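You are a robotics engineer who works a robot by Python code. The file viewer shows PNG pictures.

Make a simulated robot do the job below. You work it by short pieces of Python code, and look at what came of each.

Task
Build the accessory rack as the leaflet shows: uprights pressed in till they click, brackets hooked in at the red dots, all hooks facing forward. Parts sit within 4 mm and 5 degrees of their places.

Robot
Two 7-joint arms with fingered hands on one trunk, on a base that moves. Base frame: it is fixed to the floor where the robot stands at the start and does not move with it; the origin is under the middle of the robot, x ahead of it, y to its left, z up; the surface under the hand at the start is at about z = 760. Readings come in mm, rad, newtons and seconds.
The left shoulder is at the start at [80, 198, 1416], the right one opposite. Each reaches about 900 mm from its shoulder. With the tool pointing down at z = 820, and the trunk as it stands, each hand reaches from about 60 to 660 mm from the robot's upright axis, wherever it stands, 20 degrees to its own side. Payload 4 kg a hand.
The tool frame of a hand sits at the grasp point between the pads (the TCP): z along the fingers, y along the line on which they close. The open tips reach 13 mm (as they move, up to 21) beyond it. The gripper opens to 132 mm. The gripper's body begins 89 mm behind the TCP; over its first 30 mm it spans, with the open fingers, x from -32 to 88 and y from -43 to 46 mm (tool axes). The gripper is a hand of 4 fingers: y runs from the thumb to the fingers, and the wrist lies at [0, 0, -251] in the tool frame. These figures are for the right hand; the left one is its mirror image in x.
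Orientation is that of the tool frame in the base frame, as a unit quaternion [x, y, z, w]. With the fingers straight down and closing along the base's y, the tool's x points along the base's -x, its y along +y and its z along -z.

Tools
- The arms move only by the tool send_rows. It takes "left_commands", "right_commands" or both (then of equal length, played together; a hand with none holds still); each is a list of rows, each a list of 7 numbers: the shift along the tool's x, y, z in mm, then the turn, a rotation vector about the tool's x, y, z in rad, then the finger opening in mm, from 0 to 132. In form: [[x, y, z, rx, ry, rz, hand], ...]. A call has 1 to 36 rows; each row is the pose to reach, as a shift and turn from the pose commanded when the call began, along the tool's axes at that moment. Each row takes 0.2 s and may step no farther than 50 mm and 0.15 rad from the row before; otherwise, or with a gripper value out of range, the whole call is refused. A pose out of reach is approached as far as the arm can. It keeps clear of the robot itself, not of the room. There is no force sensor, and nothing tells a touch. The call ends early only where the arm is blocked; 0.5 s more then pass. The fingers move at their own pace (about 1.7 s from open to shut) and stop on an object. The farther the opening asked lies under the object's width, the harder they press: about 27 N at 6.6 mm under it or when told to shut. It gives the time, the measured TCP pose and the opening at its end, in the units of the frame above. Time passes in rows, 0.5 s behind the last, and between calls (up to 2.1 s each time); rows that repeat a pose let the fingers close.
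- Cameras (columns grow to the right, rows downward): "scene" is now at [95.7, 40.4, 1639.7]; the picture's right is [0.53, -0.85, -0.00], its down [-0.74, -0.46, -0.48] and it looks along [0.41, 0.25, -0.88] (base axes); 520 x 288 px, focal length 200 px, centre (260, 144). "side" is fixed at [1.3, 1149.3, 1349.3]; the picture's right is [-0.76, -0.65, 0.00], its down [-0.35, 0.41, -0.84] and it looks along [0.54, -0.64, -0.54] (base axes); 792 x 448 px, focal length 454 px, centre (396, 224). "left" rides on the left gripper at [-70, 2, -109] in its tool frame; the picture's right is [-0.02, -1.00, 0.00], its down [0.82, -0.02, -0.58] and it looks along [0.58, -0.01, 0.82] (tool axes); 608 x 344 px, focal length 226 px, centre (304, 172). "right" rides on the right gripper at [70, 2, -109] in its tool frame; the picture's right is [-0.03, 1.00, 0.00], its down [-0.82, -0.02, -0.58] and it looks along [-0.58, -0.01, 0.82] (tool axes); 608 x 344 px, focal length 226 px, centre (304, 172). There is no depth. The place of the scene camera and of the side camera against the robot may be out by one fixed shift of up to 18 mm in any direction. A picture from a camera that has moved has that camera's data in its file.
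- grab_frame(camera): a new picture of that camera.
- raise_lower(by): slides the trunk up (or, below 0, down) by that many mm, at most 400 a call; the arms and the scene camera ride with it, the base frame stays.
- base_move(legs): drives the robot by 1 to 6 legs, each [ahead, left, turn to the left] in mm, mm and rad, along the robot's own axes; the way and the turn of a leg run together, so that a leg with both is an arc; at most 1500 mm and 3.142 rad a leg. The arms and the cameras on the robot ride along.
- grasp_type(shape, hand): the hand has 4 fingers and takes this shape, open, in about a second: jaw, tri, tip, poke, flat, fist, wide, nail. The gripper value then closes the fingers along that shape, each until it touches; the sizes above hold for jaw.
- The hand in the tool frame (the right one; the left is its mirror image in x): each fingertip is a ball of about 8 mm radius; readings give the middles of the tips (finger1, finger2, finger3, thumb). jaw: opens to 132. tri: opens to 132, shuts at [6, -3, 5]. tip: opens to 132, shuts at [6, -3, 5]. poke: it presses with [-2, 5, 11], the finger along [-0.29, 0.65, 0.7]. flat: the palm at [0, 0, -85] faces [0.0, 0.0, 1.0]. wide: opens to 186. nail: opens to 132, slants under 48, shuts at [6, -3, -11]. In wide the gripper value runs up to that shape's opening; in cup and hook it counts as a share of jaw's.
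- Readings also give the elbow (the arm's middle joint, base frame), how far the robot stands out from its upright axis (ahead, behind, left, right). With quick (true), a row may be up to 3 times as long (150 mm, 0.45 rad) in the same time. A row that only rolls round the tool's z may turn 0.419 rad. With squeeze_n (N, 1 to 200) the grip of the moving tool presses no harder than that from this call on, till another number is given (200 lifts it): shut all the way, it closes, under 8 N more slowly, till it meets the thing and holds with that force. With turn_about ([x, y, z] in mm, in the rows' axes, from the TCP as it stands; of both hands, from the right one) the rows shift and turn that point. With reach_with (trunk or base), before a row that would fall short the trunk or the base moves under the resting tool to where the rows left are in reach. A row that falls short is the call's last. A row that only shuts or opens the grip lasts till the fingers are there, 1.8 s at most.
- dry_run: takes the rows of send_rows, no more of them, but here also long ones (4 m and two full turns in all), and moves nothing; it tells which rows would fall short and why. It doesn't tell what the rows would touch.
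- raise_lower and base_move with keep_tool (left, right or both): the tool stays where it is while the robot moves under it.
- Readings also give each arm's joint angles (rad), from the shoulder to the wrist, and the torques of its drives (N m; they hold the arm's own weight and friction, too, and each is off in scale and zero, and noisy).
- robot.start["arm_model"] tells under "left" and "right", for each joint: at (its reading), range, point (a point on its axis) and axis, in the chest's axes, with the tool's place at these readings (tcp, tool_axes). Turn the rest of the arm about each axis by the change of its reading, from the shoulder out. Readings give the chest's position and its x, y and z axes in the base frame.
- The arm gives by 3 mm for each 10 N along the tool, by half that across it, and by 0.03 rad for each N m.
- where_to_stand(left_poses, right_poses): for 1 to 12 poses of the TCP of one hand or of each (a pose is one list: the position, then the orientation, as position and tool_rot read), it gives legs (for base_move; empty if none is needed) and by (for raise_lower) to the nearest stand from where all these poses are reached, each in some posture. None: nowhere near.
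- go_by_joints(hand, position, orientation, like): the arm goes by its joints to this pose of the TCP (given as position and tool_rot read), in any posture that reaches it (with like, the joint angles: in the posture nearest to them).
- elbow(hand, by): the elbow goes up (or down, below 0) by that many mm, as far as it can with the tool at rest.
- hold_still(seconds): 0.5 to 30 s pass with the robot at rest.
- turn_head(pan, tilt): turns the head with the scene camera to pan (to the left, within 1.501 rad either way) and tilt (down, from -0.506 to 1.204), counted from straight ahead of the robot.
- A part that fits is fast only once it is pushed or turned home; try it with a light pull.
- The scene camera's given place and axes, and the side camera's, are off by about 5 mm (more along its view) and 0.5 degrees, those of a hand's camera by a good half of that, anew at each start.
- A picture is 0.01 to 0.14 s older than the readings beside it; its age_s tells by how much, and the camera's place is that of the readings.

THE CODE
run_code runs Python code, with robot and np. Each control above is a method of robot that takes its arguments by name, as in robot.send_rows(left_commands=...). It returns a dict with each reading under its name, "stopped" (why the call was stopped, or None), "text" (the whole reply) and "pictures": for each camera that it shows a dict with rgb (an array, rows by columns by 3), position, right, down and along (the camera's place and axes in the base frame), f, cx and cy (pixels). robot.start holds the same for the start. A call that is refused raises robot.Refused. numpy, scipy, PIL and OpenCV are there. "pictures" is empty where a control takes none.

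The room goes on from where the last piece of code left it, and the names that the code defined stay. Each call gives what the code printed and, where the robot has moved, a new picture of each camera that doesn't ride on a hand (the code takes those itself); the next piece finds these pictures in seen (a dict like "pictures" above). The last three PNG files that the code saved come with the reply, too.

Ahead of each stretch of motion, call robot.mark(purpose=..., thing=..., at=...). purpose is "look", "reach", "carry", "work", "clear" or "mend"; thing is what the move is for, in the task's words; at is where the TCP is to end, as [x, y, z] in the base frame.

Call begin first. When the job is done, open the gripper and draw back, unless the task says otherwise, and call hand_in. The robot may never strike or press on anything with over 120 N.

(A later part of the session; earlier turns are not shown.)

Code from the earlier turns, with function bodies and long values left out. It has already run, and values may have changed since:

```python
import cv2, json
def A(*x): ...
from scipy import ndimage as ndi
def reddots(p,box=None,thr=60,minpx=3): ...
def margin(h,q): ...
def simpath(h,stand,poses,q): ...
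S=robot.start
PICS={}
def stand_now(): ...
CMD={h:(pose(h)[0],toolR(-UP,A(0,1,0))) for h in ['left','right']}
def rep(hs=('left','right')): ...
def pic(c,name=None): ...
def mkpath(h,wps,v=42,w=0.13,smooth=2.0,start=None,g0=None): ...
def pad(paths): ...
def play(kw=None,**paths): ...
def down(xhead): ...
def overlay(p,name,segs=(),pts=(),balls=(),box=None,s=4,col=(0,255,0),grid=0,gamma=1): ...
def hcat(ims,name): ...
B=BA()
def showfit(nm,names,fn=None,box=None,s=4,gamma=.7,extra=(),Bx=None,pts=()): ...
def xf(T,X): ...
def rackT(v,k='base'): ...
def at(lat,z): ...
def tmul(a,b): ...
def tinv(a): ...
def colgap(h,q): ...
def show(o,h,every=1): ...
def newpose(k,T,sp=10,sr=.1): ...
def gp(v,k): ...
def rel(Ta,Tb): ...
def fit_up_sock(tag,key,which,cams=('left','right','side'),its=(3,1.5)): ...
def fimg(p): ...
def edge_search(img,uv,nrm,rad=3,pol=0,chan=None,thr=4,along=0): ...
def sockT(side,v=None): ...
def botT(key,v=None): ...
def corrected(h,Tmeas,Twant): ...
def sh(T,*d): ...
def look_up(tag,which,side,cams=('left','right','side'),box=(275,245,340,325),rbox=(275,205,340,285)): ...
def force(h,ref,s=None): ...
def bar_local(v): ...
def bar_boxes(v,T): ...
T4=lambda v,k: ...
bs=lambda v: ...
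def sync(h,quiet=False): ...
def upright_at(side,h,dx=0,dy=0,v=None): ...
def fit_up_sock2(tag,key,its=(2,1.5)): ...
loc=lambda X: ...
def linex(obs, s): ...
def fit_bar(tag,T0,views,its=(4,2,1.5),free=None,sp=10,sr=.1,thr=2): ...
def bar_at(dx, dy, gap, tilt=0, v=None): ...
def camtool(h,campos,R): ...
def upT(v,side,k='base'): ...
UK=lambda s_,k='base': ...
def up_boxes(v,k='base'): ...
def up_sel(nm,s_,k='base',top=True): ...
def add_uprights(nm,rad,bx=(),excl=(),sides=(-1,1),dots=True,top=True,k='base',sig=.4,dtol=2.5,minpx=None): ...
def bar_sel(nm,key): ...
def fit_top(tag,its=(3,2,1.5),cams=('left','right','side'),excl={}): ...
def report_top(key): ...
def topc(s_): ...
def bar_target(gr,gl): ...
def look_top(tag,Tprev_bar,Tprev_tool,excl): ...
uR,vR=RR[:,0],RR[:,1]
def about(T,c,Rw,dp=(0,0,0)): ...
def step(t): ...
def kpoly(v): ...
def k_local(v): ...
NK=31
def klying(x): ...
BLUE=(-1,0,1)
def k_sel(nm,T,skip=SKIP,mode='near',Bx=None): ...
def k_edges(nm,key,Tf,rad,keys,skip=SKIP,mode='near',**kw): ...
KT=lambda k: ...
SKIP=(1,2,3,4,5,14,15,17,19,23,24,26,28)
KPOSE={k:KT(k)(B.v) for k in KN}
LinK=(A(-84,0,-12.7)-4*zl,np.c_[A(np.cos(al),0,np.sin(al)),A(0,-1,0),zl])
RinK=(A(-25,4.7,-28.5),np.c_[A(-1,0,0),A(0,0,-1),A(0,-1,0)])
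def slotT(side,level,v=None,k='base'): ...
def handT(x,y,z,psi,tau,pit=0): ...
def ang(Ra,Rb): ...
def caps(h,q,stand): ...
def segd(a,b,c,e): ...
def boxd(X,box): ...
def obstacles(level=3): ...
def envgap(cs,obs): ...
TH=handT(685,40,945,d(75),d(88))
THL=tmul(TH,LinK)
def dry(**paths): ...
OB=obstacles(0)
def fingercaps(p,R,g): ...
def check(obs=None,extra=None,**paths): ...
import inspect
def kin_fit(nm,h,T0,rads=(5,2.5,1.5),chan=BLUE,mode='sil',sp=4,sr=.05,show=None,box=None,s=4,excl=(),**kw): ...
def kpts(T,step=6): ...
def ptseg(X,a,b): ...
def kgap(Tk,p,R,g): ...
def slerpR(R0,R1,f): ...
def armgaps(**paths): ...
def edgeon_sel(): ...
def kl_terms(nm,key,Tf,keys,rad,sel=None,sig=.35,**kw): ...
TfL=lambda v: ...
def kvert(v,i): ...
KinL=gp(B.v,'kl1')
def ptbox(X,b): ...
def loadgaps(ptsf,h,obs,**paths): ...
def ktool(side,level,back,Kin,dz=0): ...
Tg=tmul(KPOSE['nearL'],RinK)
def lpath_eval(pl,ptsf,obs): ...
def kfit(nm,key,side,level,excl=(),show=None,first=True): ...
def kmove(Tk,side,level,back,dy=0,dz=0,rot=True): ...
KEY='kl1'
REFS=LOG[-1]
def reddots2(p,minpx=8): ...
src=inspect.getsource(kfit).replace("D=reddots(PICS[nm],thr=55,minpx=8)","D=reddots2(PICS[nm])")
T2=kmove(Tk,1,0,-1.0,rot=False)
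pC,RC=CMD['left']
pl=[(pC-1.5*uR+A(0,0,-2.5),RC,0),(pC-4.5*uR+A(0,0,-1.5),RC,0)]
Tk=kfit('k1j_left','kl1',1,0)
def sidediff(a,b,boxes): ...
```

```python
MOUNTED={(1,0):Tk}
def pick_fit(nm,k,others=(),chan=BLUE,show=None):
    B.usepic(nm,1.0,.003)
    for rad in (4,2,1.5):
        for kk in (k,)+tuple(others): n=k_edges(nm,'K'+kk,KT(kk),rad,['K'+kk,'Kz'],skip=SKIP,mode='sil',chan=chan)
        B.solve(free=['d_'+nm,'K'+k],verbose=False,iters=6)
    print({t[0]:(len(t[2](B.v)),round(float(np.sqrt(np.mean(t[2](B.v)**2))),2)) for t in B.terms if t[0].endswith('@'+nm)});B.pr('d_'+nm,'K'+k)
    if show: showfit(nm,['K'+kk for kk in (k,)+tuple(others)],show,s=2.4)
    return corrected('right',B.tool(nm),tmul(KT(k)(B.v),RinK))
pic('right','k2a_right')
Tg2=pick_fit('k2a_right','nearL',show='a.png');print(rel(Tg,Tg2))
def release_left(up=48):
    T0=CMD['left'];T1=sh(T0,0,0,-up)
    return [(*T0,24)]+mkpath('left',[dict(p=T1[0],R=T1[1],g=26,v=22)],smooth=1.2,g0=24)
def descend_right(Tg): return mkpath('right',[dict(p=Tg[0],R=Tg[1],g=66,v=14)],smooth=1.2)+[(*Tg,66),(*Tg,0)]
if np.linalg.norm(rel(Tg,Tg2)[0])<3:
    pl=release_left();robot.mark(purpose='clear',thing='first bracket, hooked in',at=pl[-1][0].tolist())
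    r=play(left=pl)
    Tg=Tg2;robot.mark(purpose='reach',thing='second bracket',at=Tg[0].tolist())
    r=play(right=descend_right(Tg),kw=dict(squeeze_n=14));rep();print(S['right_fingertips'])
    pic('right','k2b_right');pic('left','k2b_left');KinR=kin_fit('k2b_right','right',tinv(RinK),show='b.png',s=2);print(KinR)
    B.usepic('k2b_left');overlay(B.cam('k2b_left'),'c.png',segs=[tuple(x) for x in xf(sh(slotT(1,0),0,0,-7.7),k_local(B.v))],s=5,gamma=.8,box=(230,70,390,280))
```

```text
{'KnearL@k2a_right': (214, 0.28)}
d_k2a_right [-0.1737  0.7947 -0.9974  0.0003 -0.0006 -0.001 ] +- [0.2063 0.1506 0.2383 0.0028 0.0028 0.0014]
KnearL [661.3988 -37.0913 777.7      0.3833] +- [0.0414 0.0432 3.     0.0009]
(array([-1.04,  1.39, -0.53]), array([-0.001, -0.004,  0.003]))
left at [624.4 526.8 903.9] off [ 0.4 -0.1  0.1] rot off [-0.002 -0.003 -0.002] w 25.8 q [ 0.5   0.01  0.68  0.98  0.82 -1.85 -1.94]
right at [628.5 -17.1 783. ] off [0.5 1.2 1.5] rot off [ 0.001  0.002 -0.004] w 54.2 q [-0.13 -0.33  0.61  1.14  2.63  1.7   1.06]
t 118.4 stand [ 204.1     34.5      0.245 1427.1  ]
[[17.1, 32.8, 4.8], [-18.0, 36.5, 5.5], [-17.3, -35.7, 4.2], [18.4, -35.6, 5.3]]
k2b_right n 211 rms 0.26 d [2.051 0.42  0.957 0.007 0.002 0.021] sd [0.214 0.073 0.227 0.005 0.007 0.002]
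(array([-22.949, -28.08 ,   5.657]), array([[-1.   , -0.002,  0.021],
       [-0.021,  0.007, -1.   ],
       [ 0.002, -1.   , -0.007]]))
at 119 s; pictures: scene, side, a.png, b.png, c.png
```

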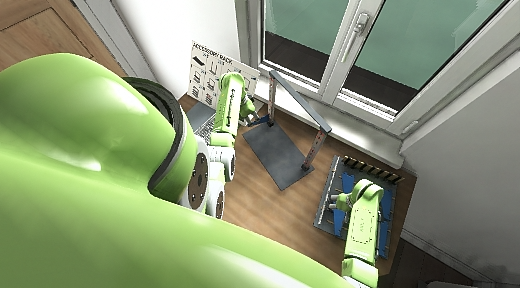

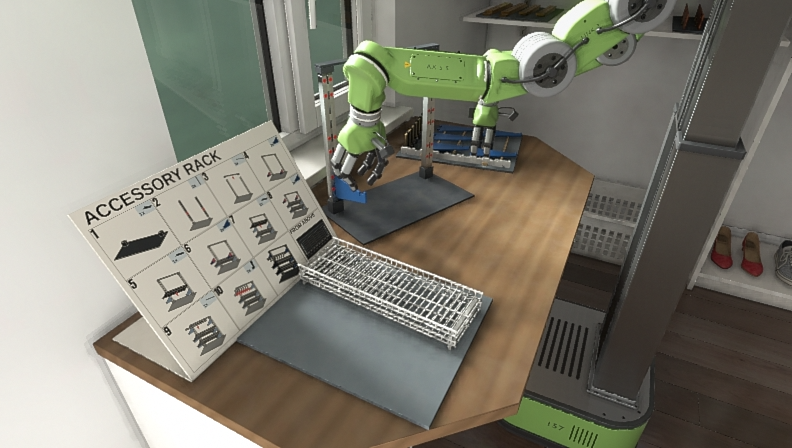

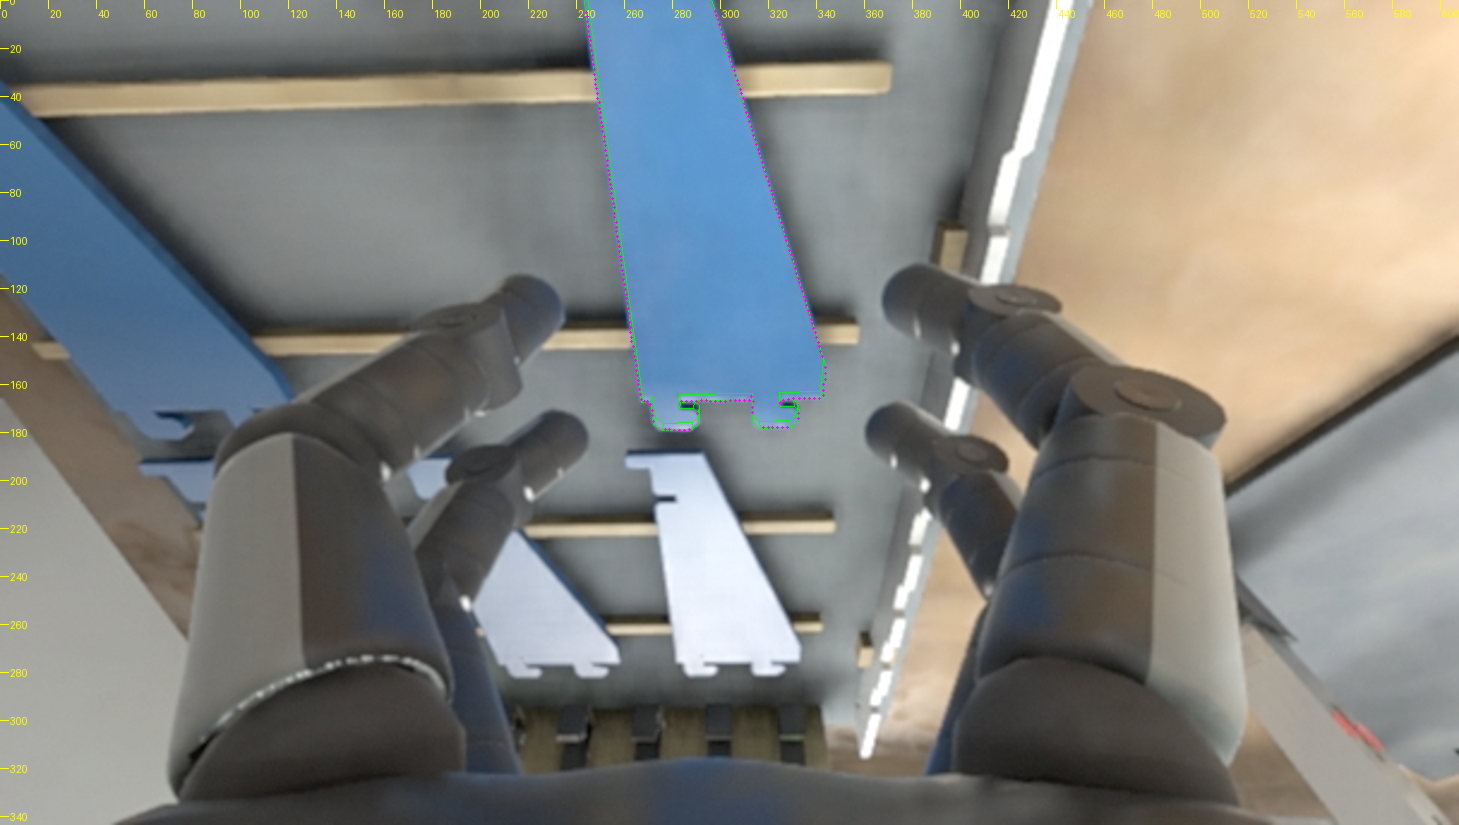

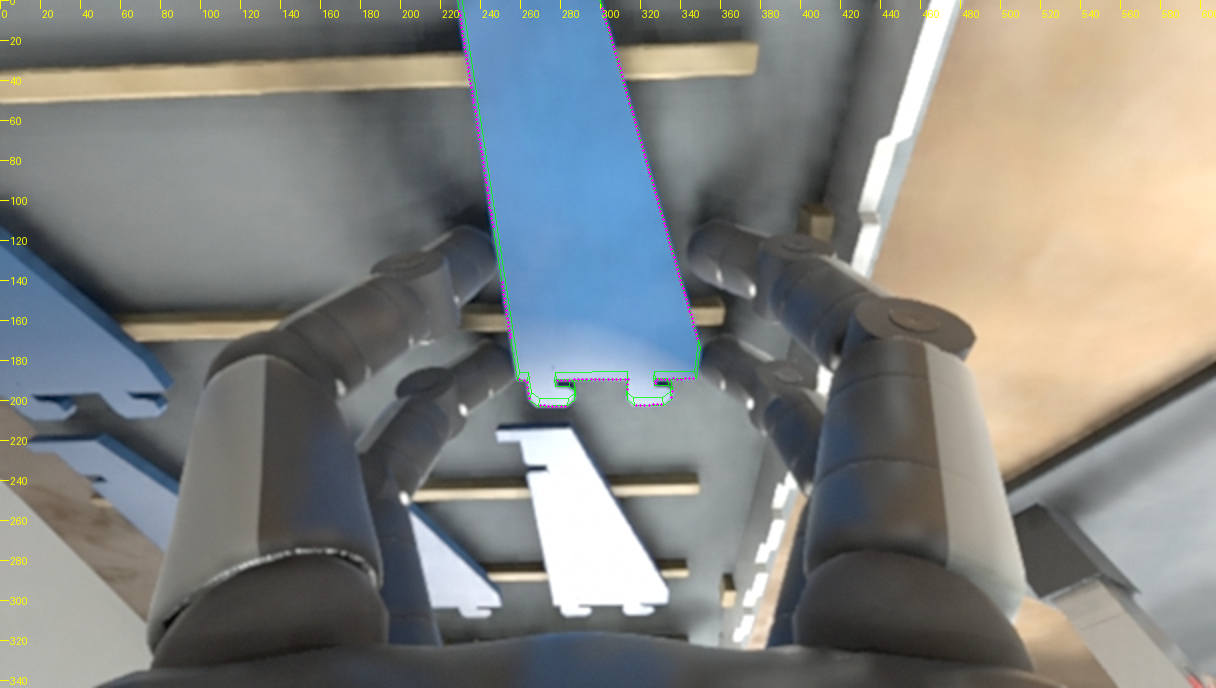

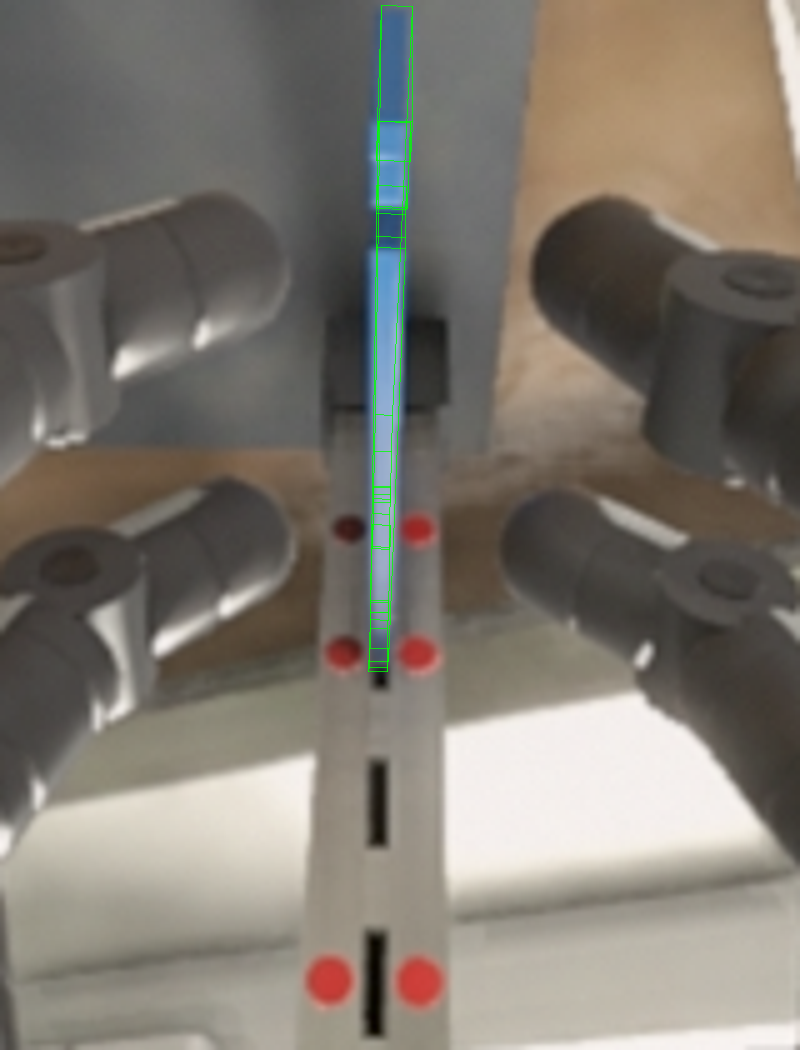

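```python
r=robot.grab_frame(camera='right');print({k:r[k] for k in r if k in('right_fingertips','right_gripper_width','time_s')},list(r.keys()))
pic('right','k2b_right');KinR=kin_fit('k2b_right','right',KinR,show='b.png',s=2);print(KinR)
def plan_handover(wl,delay=0,mid=(680,-90,870),fr=.6,lift=30):
    THRi=tmul(TH,tinv(KinR));p0,R0=CMD['right'];TLa=sh(THL,0,0,-42)
    pr=mkpath('right',[dict(p=p0+A(0,0,lift),v=20),dict(p=A(*mid),R=slerpR(R0,THRi[1],fr)),dict(p=THRi[0],R=THRi[1])],w=.145)
    RL0=CMD['left'][1]
    pl=mkpath('left',([dict(n=delay)] if delay else [])+[dict(p=A(*w[:3]),R=slerpR(RL0,TLa[1],w[3])) for w in wl]+[dict(p=TLa[0],R=TLa[1],v=32)])
    o=check(OB,left=pl,right=pr);pp,n=pad(dict(left=pl,right=pr));print(len(pl),len(pr),[x[0] for x in armgaps(left=pl,right=pr)])
    e,a=loadgaps(lambda T:kpts(tmul(T,KinR)),'right',OB[:-3],left=pl,right=pr)
    return pl,pr,THRi,o,a
OB=obstacles(0);OB.insert(3,(*rackT(B.v),(-136,146,45),(0,154,112)))
pl,pr,THRi,o,a=plan_handover([(620,380,970,.4),(565,160,1050,.85),(645,-30,1035,1)],mid=(665,-70,870))
```

```text
{} ['stopped', 'text', 'taken', 'pictures']
k2b_right n 211 rms 0.21 d [-0.233 -0.198  0.065  0.001  0.    -0.006] sd [0.213 0.071 0.223 0.005 0.007 0.002]
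(array([-23.181, -28.278,   5.722]), array([[-1.   , -0.003,  0.015],
       [-0.015,  0.008, -1.   ],
       [ 0.003, -1.   , -0.008]]))
{'arms': (29, 19), 'left': {'col': 14, 'env': 53, 'fing': (12, 0), 'm': 0.36, 'q6': 1.86, 'q': [-0.96, 0.49, 0.74, 0.32, 0.5, -2.11, 1.15]}, 'right': {'col': 41, 'env': 69, 'fing': (138, 15), 'm': 0.24, 'q6': 1.47, 'q': [-0.9, -0.34, 0.41, 1.01, 1.02, 1.68, 1.54]}}
dry 20 rows: every row is in reach
20 16 [277, 270, 267, 270, 262, 233, 193, 145, 110, 86, 79, 79, 69, 63, 55, 57, 52, 39, 31, 29]
load-env [178, 179, 182, 187, 194, 200, 206, 213, 219, 220, 208, 191, 173, 157, 144, 139, 139, 139, 139, 139]
load-arm [477, 455, 430, 407, 387, 366, 344, 322, 303, 282, 248, 208, 162, 120, 92, 77, 61, 37, 21, 18]
at 119 s; pictures: scene, side, b.png
```

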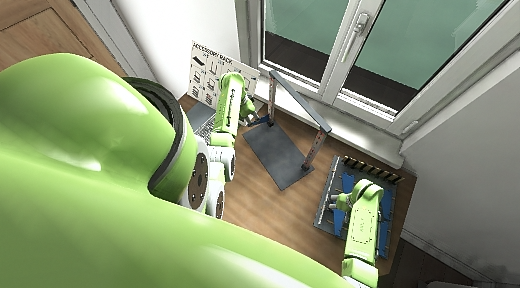

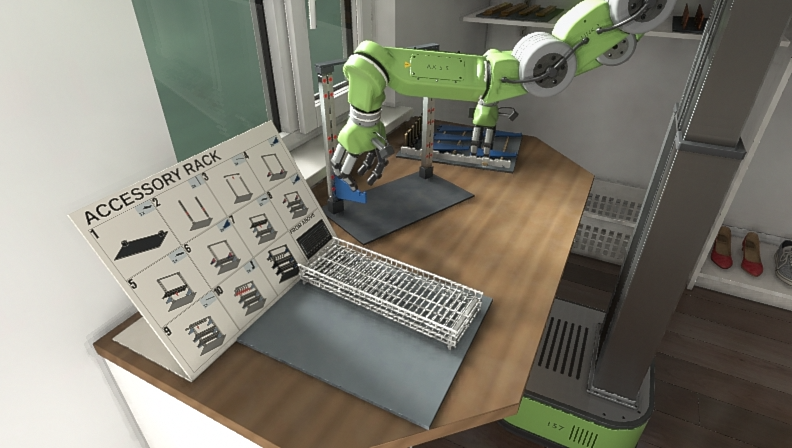

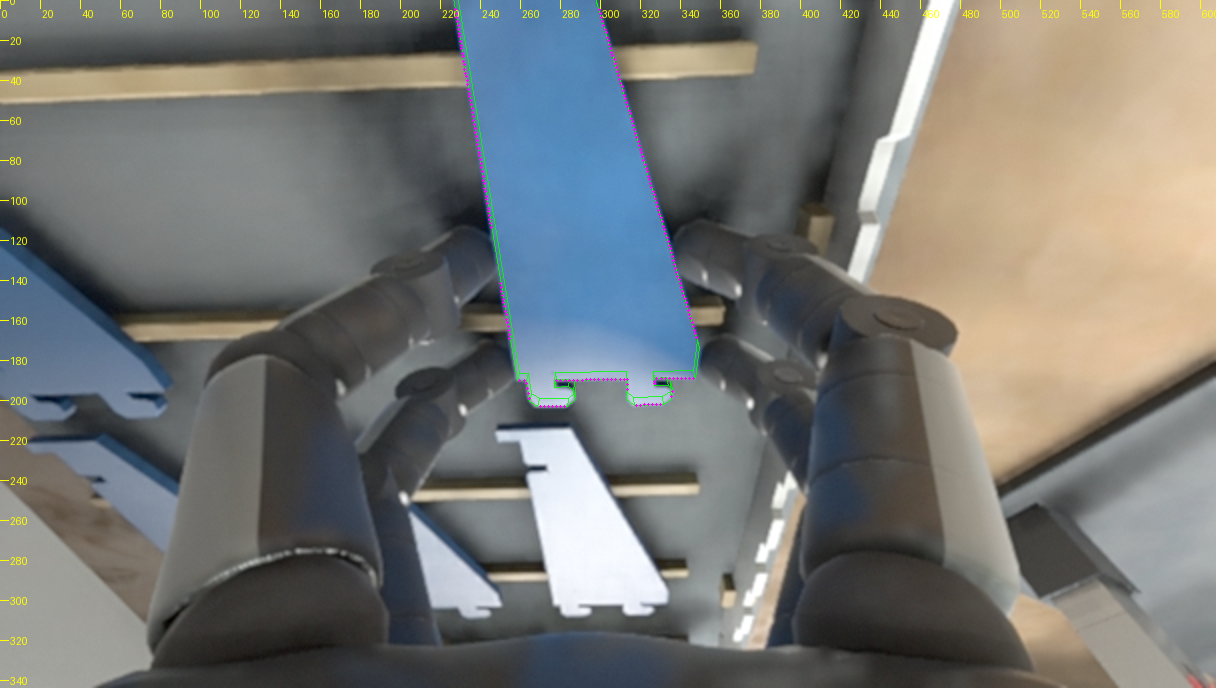

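```python
def go_handover(tag,pl,pr,THRi,thing):
    global KinR,Tk
    robot.mark(purpose='carry',thing=thing+', turned upright for the other hand',at=THRi[0].tolist())
    r=play(left=pl,right=pr);rep();print(S['right_fingertips'])
    for c in('right','left'): pic(c,tag+'c_'+c)
    KinR=kin_fit(tag+'c_right','right',KinR,show='a.png',s=2);print(KinR[0])
    B.usepic(tag+'c_left');Tk=tmul(B.tool(tag+'c_right'),KinR)
    overlay(B.cam(tag+'c_left'),'b.png',segs=[tuple(x) for x in xf(Tk,k_local(B.v))],s=5,gamma=.8,box=(230,40,390,230))
    return r
if o['ok']: r=go_handover('k2',pl,pr,THRi,'second bracket')
```

```text
left at [661.6 -51.6 975.4] off [ 0.4  1.3 -1.3] rot off [-0.001  0.002 -0.001] w 25.8 q [-0.96  0.47  0.76  0.34  0.51 -2.13  1.16]
right at [671.3  18.3 917.9] off [-1.  -0.6  0.5] rot off [ 0.004  0.003 -0.002] w 47.9 q [-0.9  -0.36  0.45  1.    1.02  1.69  1.53]
t 124.4 stand [ 205.1     32.5      0.245 1425.2  ]
[[18.6, 24.2, 5.4], [-17.9, 32.1, 5.2], [-18.2, -33.6, 5.4], [18.3, -34.0, 5.1]]
k2c_right n 185 rms 0.27 d [ 0.636 -0.781 -1.729  0.002 -0.007  0.014] sd [0.242 0.079 0.24  0.005 0.008 0.002]
[-22.545 -29.059   3.994]
at 124 s; pictures: scene, side, a.png, b.png
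```

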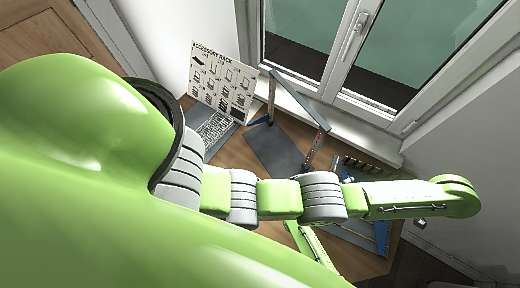

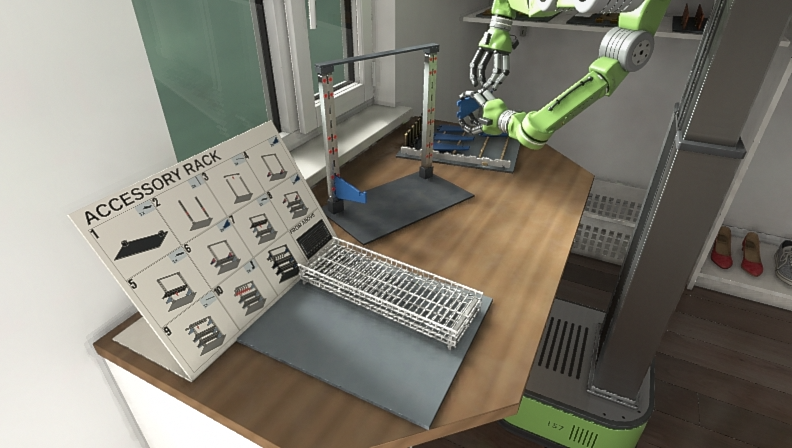

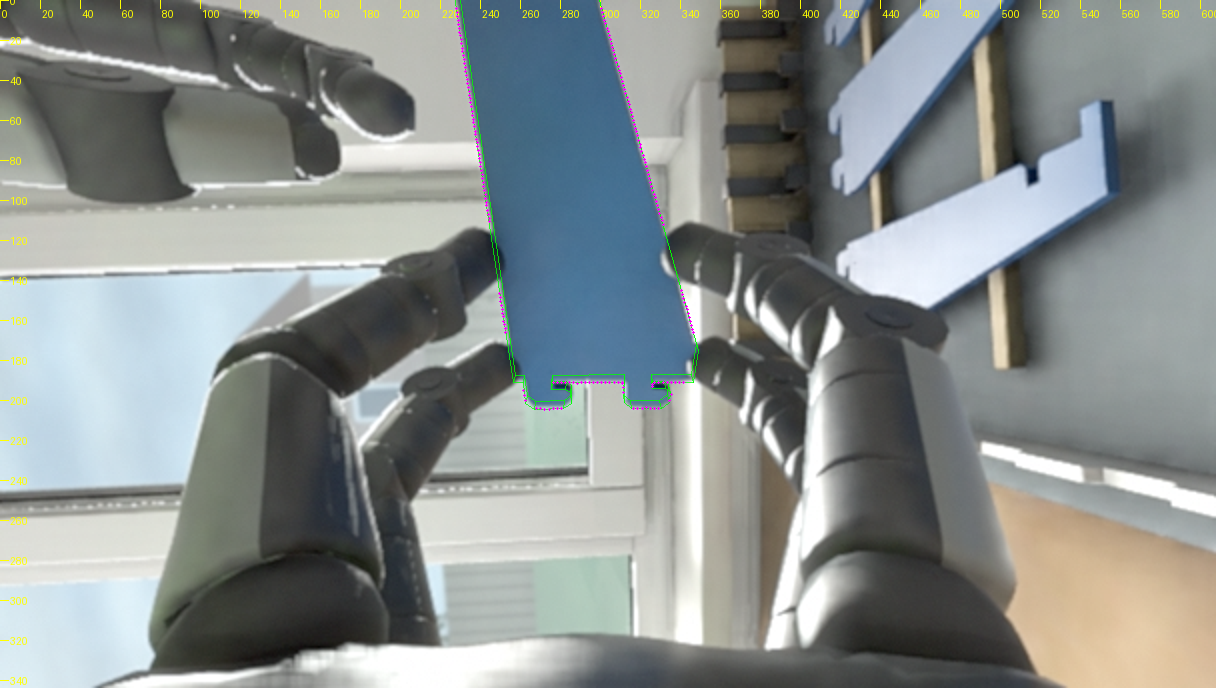

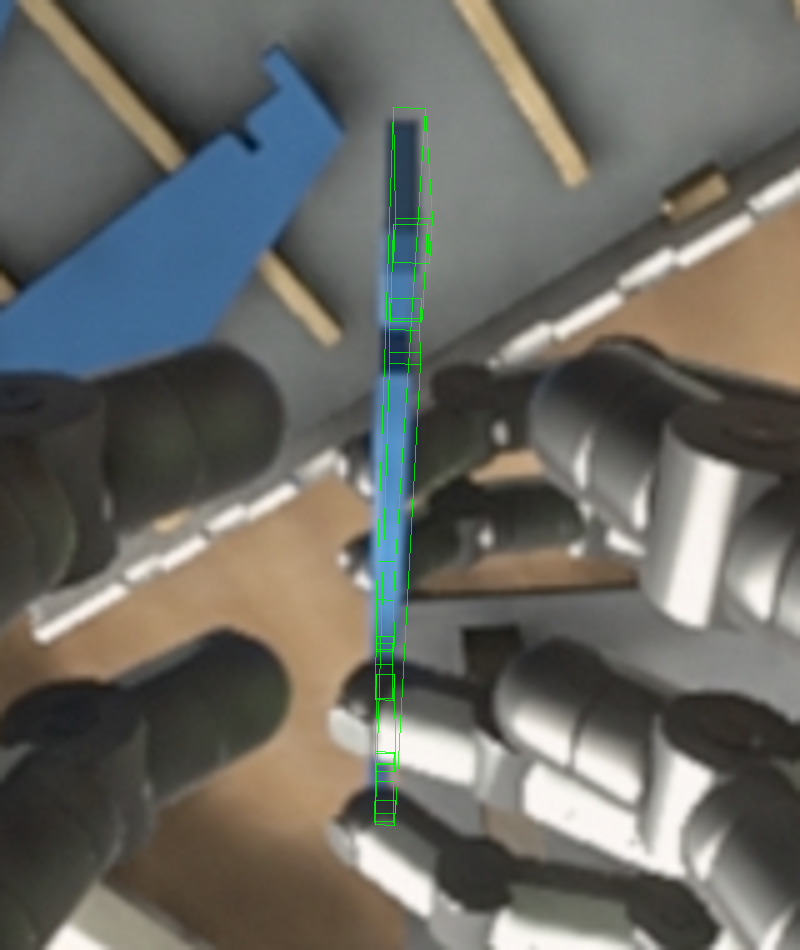

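```python
def do_handover(tag,key,thing):
    global KinL,KEY,Tk
    nl=tag+'c_left';nr=tag+'c_right'
    # refine the two hands' relative pose with the left picture
    Tf=lambda v:tmul(B.tool(nr,v),gp(v,'in_'+nr))
    for rad in (3.5,1.5):
        kl_terms(nl,'in_'+nr,Tf,['in_'+nr,'d_'+nr],rad,sel=[0,NK,9,NK+9,2*NK+10,2*NK+9,2*NK+1],excl=[(0,160,608,344)])
        B.solve(free=['d_'+nl,'d_'+nr,'in_'+nr],verbose=False,iters=6)
    B.pr('d_'+nl);Tk=Tf(B.v)
    TLg=corrected('left',B.tool(nl),tmul(Tk,LinK));dv=rel(THL,TLg);print(dv)
    if np.linalg.norm(dv[0])>7 or np.linalg.norm(dv[1])>.06: print('too far off');return False
    pl=mkpath('left',[dict(p=TLg[0],R=TLg[1],g=20,v=18)],smooth=1.2)+[(*TLg,20),(*TLg,0)]
    robot.mark(purpose='reach',thing=thing+', held by the right hand',at=TLg[0].tolist())
    r=play(left=pl,kw=dict(squeeze_n=30));print(S['left_fingertips'])
    if r.get('stopped') or S['left_gripper_width']>4: return False
    Tb_=sh(CMD['right'],0,0,-30)
    pr=[(*CMD['right'],70)]+mkpath('right',[dict(p=Tb_[0],R=Tb_[1],g=72,v=16)],smooth=1.2,g0=70)
    robot.mark(purpose='clear',thing=thing+' (now in the left hand)',at=Tb_[0].tolist())
    r=play(right=pr);rep()
    return fit_left(tag,key)
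def fit_left(tag,key):
    global KinL,KEY
    nl=tag+'e_left';nr=tag+'e_right'
    for c in('right','left'): pic(c,tag+'e_'+c);B.usepic(tag+'e_'+c)
    newpose(key,tinv(LinK),2.5,.04);KEY=key;TfL=lambda v:tmul(B.tool(nl,v),gp(v,key))
    for rad in (4.5,2.5,1.5):
        k_edges(nr,key,TfL,rad,[key,'d_'+nl],skip=SKIP,mode='sil',excl=[(200,0,330,14),(230,42,264,95)])
        kl_terms(nl,key,TfL,[key],min(rad,3.5),sel=[0,NK,NK-1,2*NK-1,9,NK+9,2*NK+10,2*NK+9,2*NK+1,2*NK+NK-2] if rad>2 else None)
        B.solve(free=[key,'d_'+nr,'d_'+nl],verbose=False,iters=6)
    print({t[0]:(len(t[2](B.v)),round(float(np.sqrt(np.mean(t[2](B.v)**2))),2)) for t in B.terms if tag+'e_' in t[0]})
    B.pr(key,'d_'+nl);KinL=gp(B.v,key);print(rel(tinv(LinK),KinL))
    hcat([showfit(nl,[key],None,box=(270,70,350,250),s=5),showfit(nr,[key],None,box=(220,0,380,200),s=4.5)],'a.png');return True
print(do_handover('k2','kl2','second bracket'))
```

```text
d_k2c_left [-0.8776 -0.2243 -0.3717  0.0004 -0.0003  0.0008] +- [0.4469 0.4623 0.5128 0.0017 0.0017 0.0016]
(array([-1.16,  0.35, -1.76]), array([0.004, 0.017, 0.003]))
[[-18.0, 7.0, 3.0], [17.7, 7.6, 4.0], [18.1, -5.4, 4.2], [-18.7, -6.0, 4.2]]
left at [661.8 -41.8 938.2] off [-0.9  1.9  0.6] rot off [-0.004  0.002  0.002] w 0.0 q [-0.94  0.5   0.65  0.34  0.44 -2.01  1.1 ]
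right at [644.1  26.4 918.9] off [ 0.8 -0.2  0.3] rot off [ 0.004  0.003 -0.002] w 71.5 q [-1.02 -0.38  0.46  1.01  1.01  1.83  1.46]
t 129.4 stand [ 205.      32.4      0.245 1425.2  ]
{'kl2@k2e_right': (175, 0.43), 'kl2@k2e_left': (162, 0.79)}
kl2 [-0.4276 -0.2932 -0.128   0.011  -0.0009 -0.0097] +- [0.1638 0.1005 0.4013 0.0037 0.002  0.0013]
d_k2e_left [-0.6106 -0.5544 -0.3457  0.0004 -0.0012  0.0007] +- [0.4497 0.4458 0.4563 0.0015 0.0017 0.0017]
(array([-0.45,  0.29,  0.01]), array([0.008, 0.001, 0.012]))
True
at 129 s; pictures: scene, side, a.png
```

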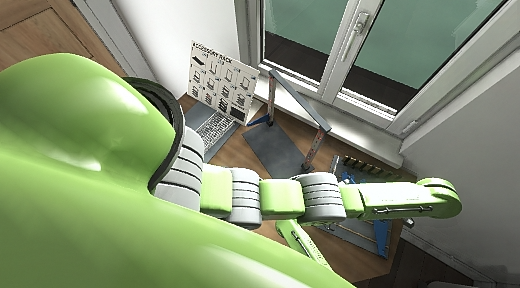

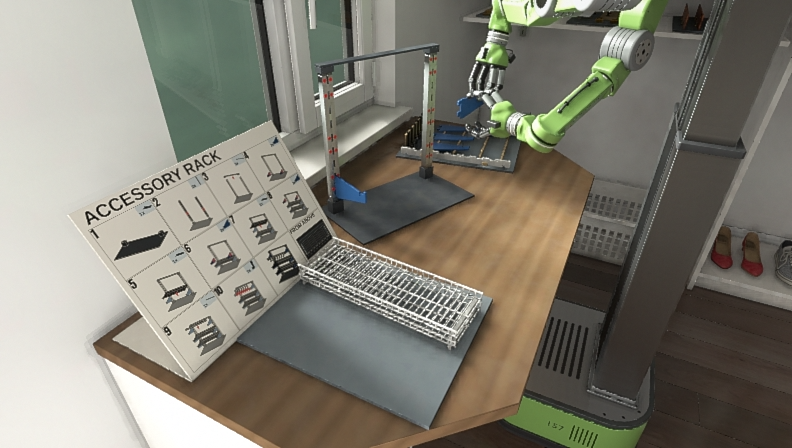

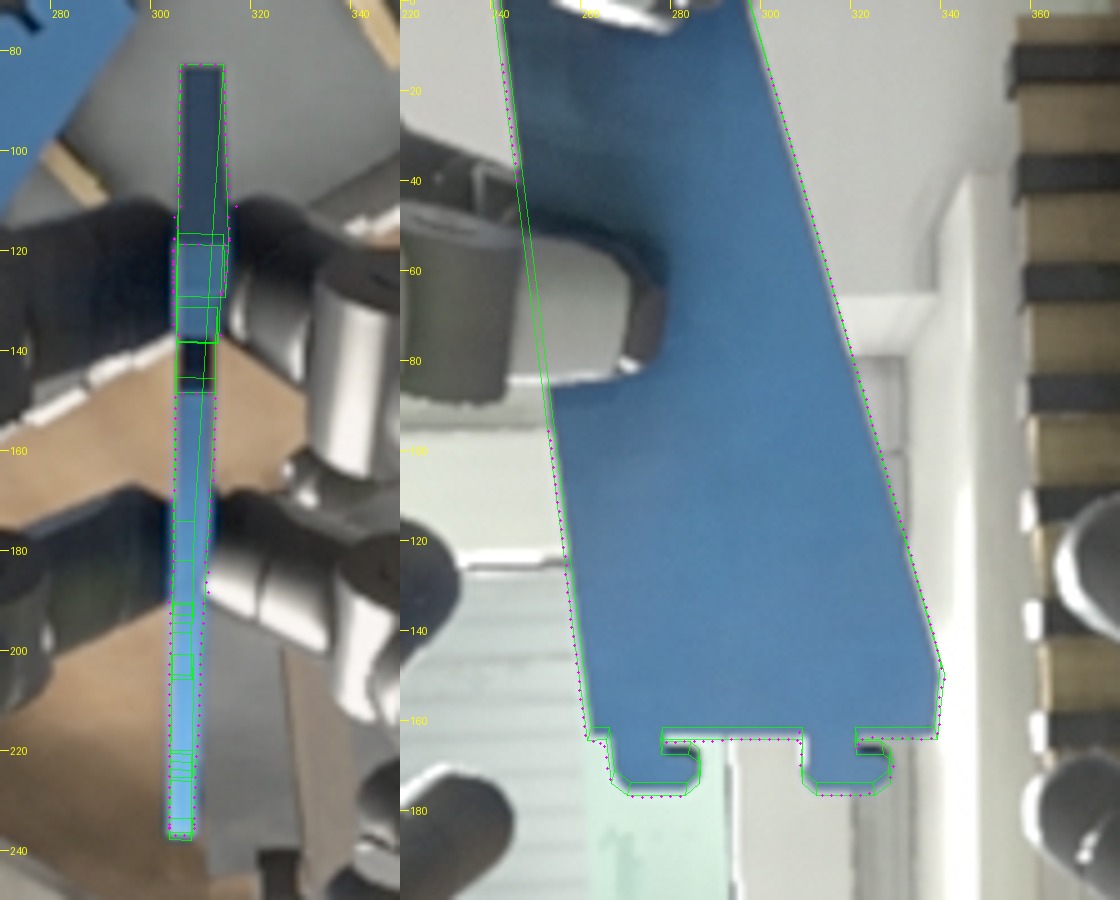

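```python
def plan_right_to(k,delay=6):
    global Tg
    Tg=tmul(KPOSE[k],RinK);Ta=sh(Tg,0,0,-32);RR0=CMD['right'][1]
    return mkpath('right',[dict(n=delay),dict(p=Ta[0]+A(0,0,60),R=slerpR(RR0,Ta[1],.85)),dict(p=Ta[0]+A(0,0,20),R=Ta[1],g=72),dict(p=Ta[0],R=Ta[1],v=20)],w=.145)
def plan_left_to(side,level,wl,bk=18):
    Tpre=ktool(side,level,20,KinL);pL0,RL0=CMD['left']
    return mkpath('left',[dict(p=pL0+A(0,10,100),R=slerpR(RL0,Tpre[1],.03),v=36)]+[dict(p=A(*w[:3]),R=slerpR(RL0,Tpre[1],w[3])) for w in wl]+[dict(p=Tpre[0]-bk*uR,R=Tpre[1]),dict(p=Tpre[0],R=Tpre[1],v=18)])
for wl,dl in [([(550,130,1040,.25),(535,220,960,.7)],6),([(555,120,1040,.3),(545,200,980,.75)],4),([(555,120,1040,.3),(545,200,980,.75)],8)]:
    pl=plan_left_to(-1,0,wl);pr=plan_right_to('nearR',dl)
    print(len(pl),len(pr),[x[0] for x in armgaps(left=pl,right=pr)]);o=check(OB,left=pl,right=pr)
    e,a=loadgaps(lambda T:kpts(tmul(T,KinL)),'left',OB,left=pl,right=pr)
```

```text
20 22 [14, 16, 36, 49, 42, 33, 37, 57, 57, 52, 25, 39, 80, 124, 166, 213, 253, 271, 272, 274, 276, 276]
{'arms': (14, 0), 'left': {'col': 51, 'env': 89, 'fing': (74, 19), 'm': 0.41, 'q6': 1.62, 'q': [-0.23, -0.68, 0.85, 1.44, 0.55, -1.62, -1.32]}, 'right': {'col': 2, 'env': 87, 'fing': (138, 0), 'm': 0.27, 'q6': 1.46, 'q': [0.34, -0.28, 0.75, 1.0, 2.59, 1.77, 0.54]}}
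dry 22 rows: every row is in reach
load-env [109, 136, 135, 122, 98, 71, 46, 39, 48, 48, 44, 41, 40, 39, 35, 30, 26, 19, 10, 6, 6, 6]
load-arm [23, 22, 20, 23, 23, 24, 36, 60, 49, 45, 53, 83, 130, 186, 242, 293, 304, 315, 318, 319, 320, 320]
19 20 [14, 16, 37, 49, 41, 36, 47, 43, 36, 15, 39, 77, 129, 182, 231, 264, 272, 274, 276, 276]
{'arms': (14, 0), 'left': {'col': 50, 'env': 89, 'fing': (74, 18), 'm': 0.42, 'q6': 1.63, 'q': [-0.23, -0.67, 0.83, 1.45, 0.56, -1.63, -1.32]}, 'right': {'col': 3, 'env': 87, 'fing': (138, 0), 'm': 0.27, 'q6': 1.46, 'q': [0.34, -0.28, 0.75, 1.0, 2.59, 1.77, 0.54]}}
dry 20 rows: every row is in reach
load-env [110, 136, 134, 123, 97, 72, 47, 36, 36, 32, 28, 25, 24, 23, 22, 22, 18, 10, 6, 6]
load-arm [23, 22, 20, 23, 23, 25, 51, 35, 32, 41, 77, 127, 185, 247, 299, 314, 320, 320, 320, 320]
19 24 [14, 16, 37, 49, 41, 34, 38, 52, 64, 62, 59, 48, 52, 70, 105, 145, 191, 227, 258, 271, 271, 274, 276, 276]
{'arms': (14, 0), 'left': {'col': 50, 'env': 89, 'fing': (74, 18), 'm': 0.42, 'q6': 1.63, 'q': [-0.23, -0.67, 0.83, 1.45, 0.56, -1.63, -1.32]}, 'right': {'col': 2, 'env': 87, 'fing': (138, 0), 'm': 0.27, 'q6': 1.46, 'q': [0.34, -0.28, 0.75, 1.0, 2.59, 1.77, 0.54]}}
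dry 24 rows: every row is in reach
load-env [110, 136, 134, 123, 97, 72, 47, 36, 36, 32, 28, 25, 24, 23, 22, 22, 18, 10, 6, 6, 6, 6, 6, 6]
load-arm [23, 22, 20, 23, 23, 24, 35, 57, 64, 57, 55, 64, 81, 117, 170, 232, 259, 276, 295, 310, 317, 319, 320, 320]
at 129 s; pictures: scene, side
```

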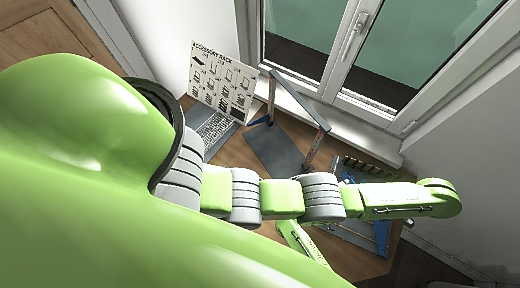

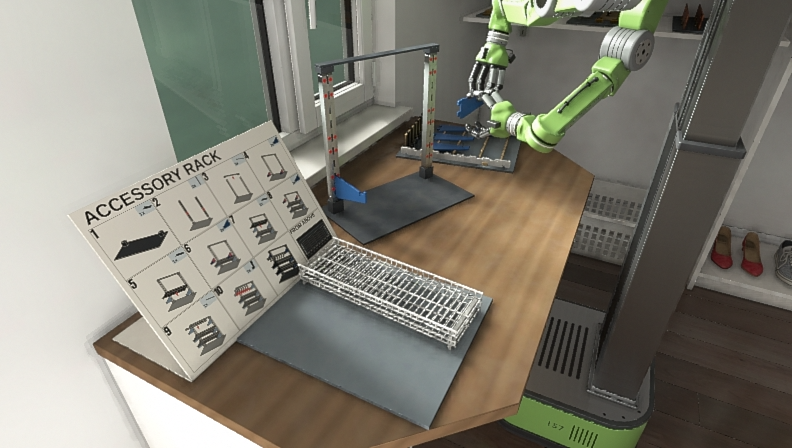

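```python
cB=A(426,659.5,810);cT=rackT(B.v)[0]-69*uR;cT[2]=885
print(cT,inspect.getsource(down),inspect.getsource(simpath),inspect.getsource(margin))
def postures(h,T,stand,q0,dz=0):
    o=simpath(h,stand,[T]*6,q0);q=o[-1][0];return q,o[-1][1:],round(colgap(h,q)),margin(h,q).round(2)
q0=A(0.51,0.06,0.54,0.99,0.77,-1.75,-2.01)
for st in [stand_now(),(205,100,.245,1425),(205,34,.5,1425),(190,150,.45,1425),(200,200,.245,1425),(205,120,.45,1425)]:
    print(np.round(st,2))
    for T in [(cB,down(.142)),(cB+A(0,0,100),down(.142)),(cT,down(1.376)),(cT+A(0,0,110),down(1.376))]:
        q,e,cg,m=postures('left',T,st,q0);print('   ',q.round(2),e,cg,m.min())
```

```text
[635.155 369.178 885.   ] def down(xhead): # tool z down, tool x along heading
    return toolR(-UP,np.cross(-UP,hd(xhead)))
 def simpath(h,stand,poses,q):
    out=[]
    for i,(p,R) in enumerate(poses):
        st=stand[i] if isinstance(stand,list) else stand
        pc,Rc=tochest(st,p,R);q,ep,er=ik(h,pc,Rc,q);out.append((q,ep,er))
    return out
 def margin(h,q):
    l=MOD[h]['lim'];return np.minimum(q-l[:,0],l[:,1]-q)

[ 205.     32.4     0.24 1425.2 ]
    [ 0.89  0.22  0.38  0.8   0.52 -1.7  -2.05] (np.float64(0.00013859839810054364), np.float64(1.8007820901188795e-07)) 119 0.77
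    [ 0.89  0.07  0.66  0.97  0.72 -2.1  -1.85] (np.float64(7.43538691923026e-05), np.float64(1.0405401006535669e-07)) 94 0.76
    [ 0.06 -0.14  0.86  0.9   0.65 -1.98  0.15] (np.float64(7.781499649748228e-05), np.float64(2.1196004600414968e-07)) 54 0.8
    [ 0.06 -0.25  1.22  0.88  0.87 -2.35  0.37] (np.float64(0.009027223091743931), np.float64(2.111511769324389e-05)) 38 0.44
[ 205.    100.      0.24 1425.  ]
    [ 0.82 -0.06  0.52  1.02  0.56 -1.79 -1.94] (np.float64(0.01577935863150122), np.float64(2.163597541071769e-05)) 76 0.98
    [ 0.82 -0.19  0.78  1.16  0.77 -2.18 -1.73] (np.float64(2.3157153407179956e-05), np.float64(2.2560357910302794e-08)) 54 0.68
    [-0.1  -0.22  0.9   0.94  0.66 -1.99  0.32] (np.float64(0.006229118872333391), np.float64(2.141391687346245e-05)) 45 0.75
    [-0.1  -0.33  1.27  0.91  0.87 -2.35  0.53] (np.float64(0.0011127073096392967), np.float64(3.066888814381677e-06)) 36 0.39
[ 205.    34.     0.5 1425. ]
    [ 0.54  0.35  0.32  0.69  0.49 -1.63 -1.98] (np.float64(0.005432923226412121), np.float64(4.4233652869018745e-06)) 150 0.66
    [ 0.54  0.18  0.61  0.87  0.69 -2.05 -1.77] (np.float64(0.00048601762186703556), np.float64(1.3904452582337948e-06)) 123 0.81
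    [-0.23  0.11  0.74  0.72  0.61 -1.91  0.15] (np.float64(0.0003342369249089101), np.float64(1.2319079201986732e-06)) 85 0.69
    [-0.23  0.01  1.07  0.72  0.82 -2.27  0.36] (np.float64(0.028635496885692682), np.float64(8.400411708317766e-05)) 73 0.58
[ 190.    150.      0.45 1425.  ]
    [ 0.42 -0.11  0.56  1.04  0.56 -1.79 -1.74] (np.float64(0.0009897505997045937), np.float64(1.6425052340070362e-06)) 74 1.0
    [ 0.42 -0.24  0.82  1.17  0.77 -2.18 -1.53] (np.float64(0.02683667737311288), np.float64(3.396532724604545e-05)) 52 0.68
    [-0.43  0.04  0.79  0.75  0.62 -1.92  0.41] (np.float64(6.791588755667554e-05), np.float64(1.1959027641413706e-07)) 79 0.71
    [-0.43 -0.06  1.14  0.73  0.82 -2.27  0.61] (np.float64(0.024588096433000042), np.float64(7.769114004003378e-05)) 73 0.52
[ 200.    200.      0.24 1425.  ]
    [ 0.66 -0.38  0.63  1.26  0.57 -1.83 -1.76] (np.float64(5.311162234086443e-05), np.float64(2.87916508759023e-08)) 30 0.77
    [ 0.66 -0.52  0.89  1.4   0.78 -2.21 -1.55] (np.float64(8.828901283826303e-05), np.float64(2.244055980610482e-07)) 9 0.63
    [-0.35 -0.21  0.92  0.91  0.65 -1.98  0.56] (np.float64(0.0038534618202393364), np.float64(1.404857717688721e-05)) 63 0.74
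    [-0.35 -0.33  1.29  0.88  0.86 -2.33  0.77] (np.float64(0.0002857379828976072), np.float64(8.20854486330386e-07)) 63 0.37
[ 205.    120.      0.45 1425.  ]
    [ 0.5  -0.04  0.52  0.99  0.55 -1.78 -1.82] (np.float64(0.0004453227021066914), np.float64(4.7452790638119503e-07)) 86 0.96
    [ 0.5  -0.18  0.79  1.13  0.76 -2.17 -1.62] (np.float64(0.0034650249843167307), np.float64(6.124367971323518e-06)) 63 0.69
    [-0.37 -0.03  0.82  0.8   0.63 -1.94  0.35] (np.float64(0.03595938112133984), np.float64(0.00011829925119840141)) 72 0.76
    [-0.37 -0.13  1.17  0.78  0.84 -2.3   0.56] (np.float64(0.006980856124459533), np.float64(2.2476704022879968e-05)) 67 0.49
at 129 s; pictures: none, as the robot has not moved
```

```python
pl=plan_left_to(-1,0,[(550,130,1040,.25),(535,220,960,.7)]);pr=plan_right_to('farL',8)
print(len(pl),len(pr),[x[0] for x in armgaps(left=pl,right=pr)]);o=check(OB,left=pl,right=pr)
e,a=loadgaps(lambda T:kpts(tmul(T,KinL)),'left',OB,left=pl,right=pr)
```

```text
20 24 [14, 16, 36, 49, 42, 33, 36, 52, 65, 54, 33, 13, -11, -16, 5, 35, 74, 109, 132, 154, 174, 179, 181, 182]
{'arms': (-16, 13), 'left': {'col': 51, 'env': 89, 'fing': (74, 19), 'm': 0.41, 'q6': 1.62, 'q': [-0.23, -0.68, 0.85, 1.44, 0.55, -1.62, -1.32]}, 'right': {'col': 68, 'env': 43, 'fing': (84, 16), 'm': 0.23, 'q6': 1.67, 'q': [-0.14, 0.25, 0.42, 0.72, 2.64, 1.67, 1.07]}}
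dry 24 rows: left hand would fall short: row 14 (row 14: the arm would meet the other arm; short by 13.0 mm and 0.07 rad; another posture of the arm reaches the last pose; with reach_with the robot looks for a place from which the rows are in reach)
load-env [109, 136, 135, 122, 98, 71, 46, 39, 48, 48, 44, 41, 40, 39, 35, 30, 26, 19, 10, 6, 6, 6, 6, 6]
load-arm [23, 22, 20, 23, 23, 24, 34, 57, 65, 49, 26, 15, 13, 45, 89, 120, 127, 127, 129, 134, 136, 138, 139, 139]
at 129 s; pictures: scene, side
```

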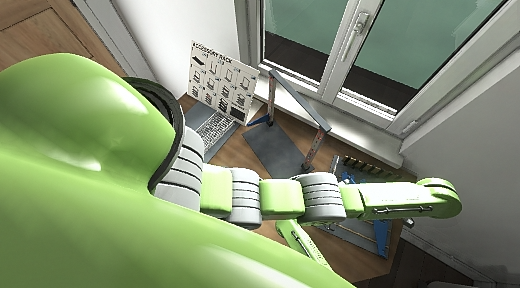

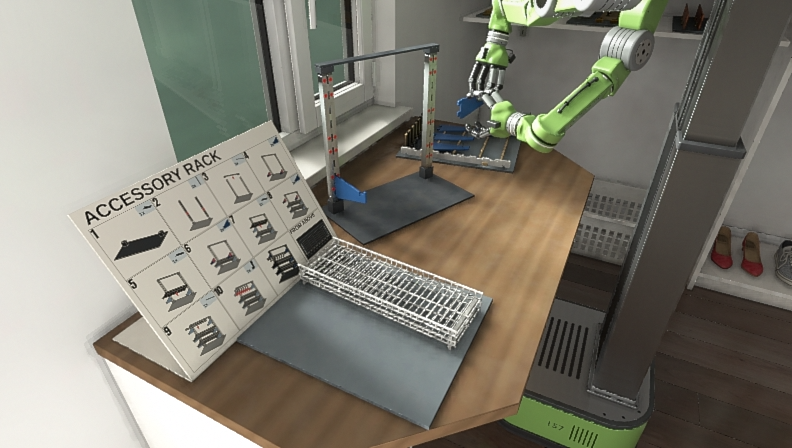

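```python
def plan_right_to(k,delay=5,mid=(720,-70,900),fr=.5):
    global Tg
    Tg=tmul(KPOSE[k],RinK);Ta=sh(Tg,0,0,-32);RR0=CMD['right'][1]
    return mkpath('right',[dict(n=delay),dict(p=A(*mid),R=slerpR(RR0,Ta[1],fr)),dict(p=Ta[0]+A(0,0,25),R=Ta[1],g=72),dict(p=Ta[0],R=Ta[1],v=20)],w=.145)
for dl,mid,fr in [(4,(720,-70,900),.5),(3,(720,-60,890),.4),(4,(730,-90,890),.45)]:
    pr=plan_right_to('farL',dl,mid,fr)
    print(len(pl),len(pr),[x[0] for x in armgaps(left=pl,right=pr)]);o=check(OB,left=pl,right=pr)
    e,a=loadgaps(lambda T:kpts(tmul(T,KinL)),'left',OB,left=pl,right=pr)
```

```text
20 20 [14, 16, 36, 49, 41, 34, 40, 23, 14, 1, 23, 61, 90, 120, 144, 165, 185, 191, 185, 182]
{'arms': (1, 9), 'left': {'col': 51, 'env': 89, 'fing': (74, 19), 'm': 0.41, 'q6': 1.62, 'q': [-0.23, -0.68, 0.85, 1.44, 0.55, -1.62, -1.32]}, 'right': {'col': 56, 'env': 87, 'fing': (108, 18), 'm': 0.22, 'q6': 1.48, 'q': [-0.14, 0.24, 0.46, 0.69, 2.64, 1.66, 1.07]}}
dry 20 rows: every row is in reach
load-env [109, 136, 135, 122, 98, 71, 46, 39, 48, 48, 44, 41, 40, 39, 35, 30, 26, 19, 10, 6]
load-arm [23, 22, 20, 23, 22, 23, 42, 18, 1, 22, 71, 120, 158, 185, 193, 179, 162, 150, 141, 139]
20 19 [14, 16, 36, 47, 36, 42, 23, 3, -2, -3, 22, 55, 91, 125, 151, 174, 191, 193, 185, 182]
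{'arms': (-3, 9), 'left': {'col': 51, 'env': 89, 'fing': (74, 19), 'm': 0.41, 'q6': 1.62, 'q': [-0.23, -0.68, 0.85, 1.44, 0.55, -1.62, -1.32]}, 'right': {'col': 59, 'env': 87, 'fing': (108, 17), 'm': 0.22, 'q6': 1.41, 'q': [-0.14, 0.24, 0.46, 0.68, 2.64, 1.65, 1.07]}}
dry 20 rows: right hand would fall short: row 10, 11 (row 10: the arm would meet the other arm; short by 8.0 mm and 0.087 rad; the last pose is in reach with the trunk moved by -50.0 mm; with reach_with the robot looks for a place from which the rows are in reach)
load-env [109, 136, 135, 122, 98, 71, 46, 39, 48, 48, 44, 41, 40, 39, 35, 30, 26, 19, 10, 6]
load-arm [23, 22, 20, 21, 23, 37, 26, -3, 4, 38, 75, 118, 152, 179, 183, 168, 158, 149, 142, 139]
20 20 [14, 16, 36, 49, 41, 37, 44, 31, 21, 21, 44, 73, 98, 127, 148, 168, 186, 191, 185, 182]
{'arms': (14, 0), 'left': {'col': 51, 'env': 89, 'fing': (74, 19), 'm': 0.41, 'q6': 1.62, 'q': [-0.23, -0.68, 0.85, 1.44, 0.55, -1.62, -1.32]}, 'right': {'col': 53, 'env': 87, 'fing': (108, 18), 'm': 0.22, 'q6': 1.35, 'q': [-0.14, 0.24, 0.47, 0.67, 2.65, 1.65, 1.08]}}
dry 20 rows: every row is in reach
load-env [109, 136, 135, 122, 98, 71, 46, 39, 48, 48, 44, 41, 40, 39, 35, 30, 26, 19, 10, 6]
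load-arm [23, 22, 20, 23, 22, 27, 46, 23, 11, 47, 90, 128, 162, 187, 196, 183, 164, 150, 141, 139]
at 129 s; pictures: scene, side
```

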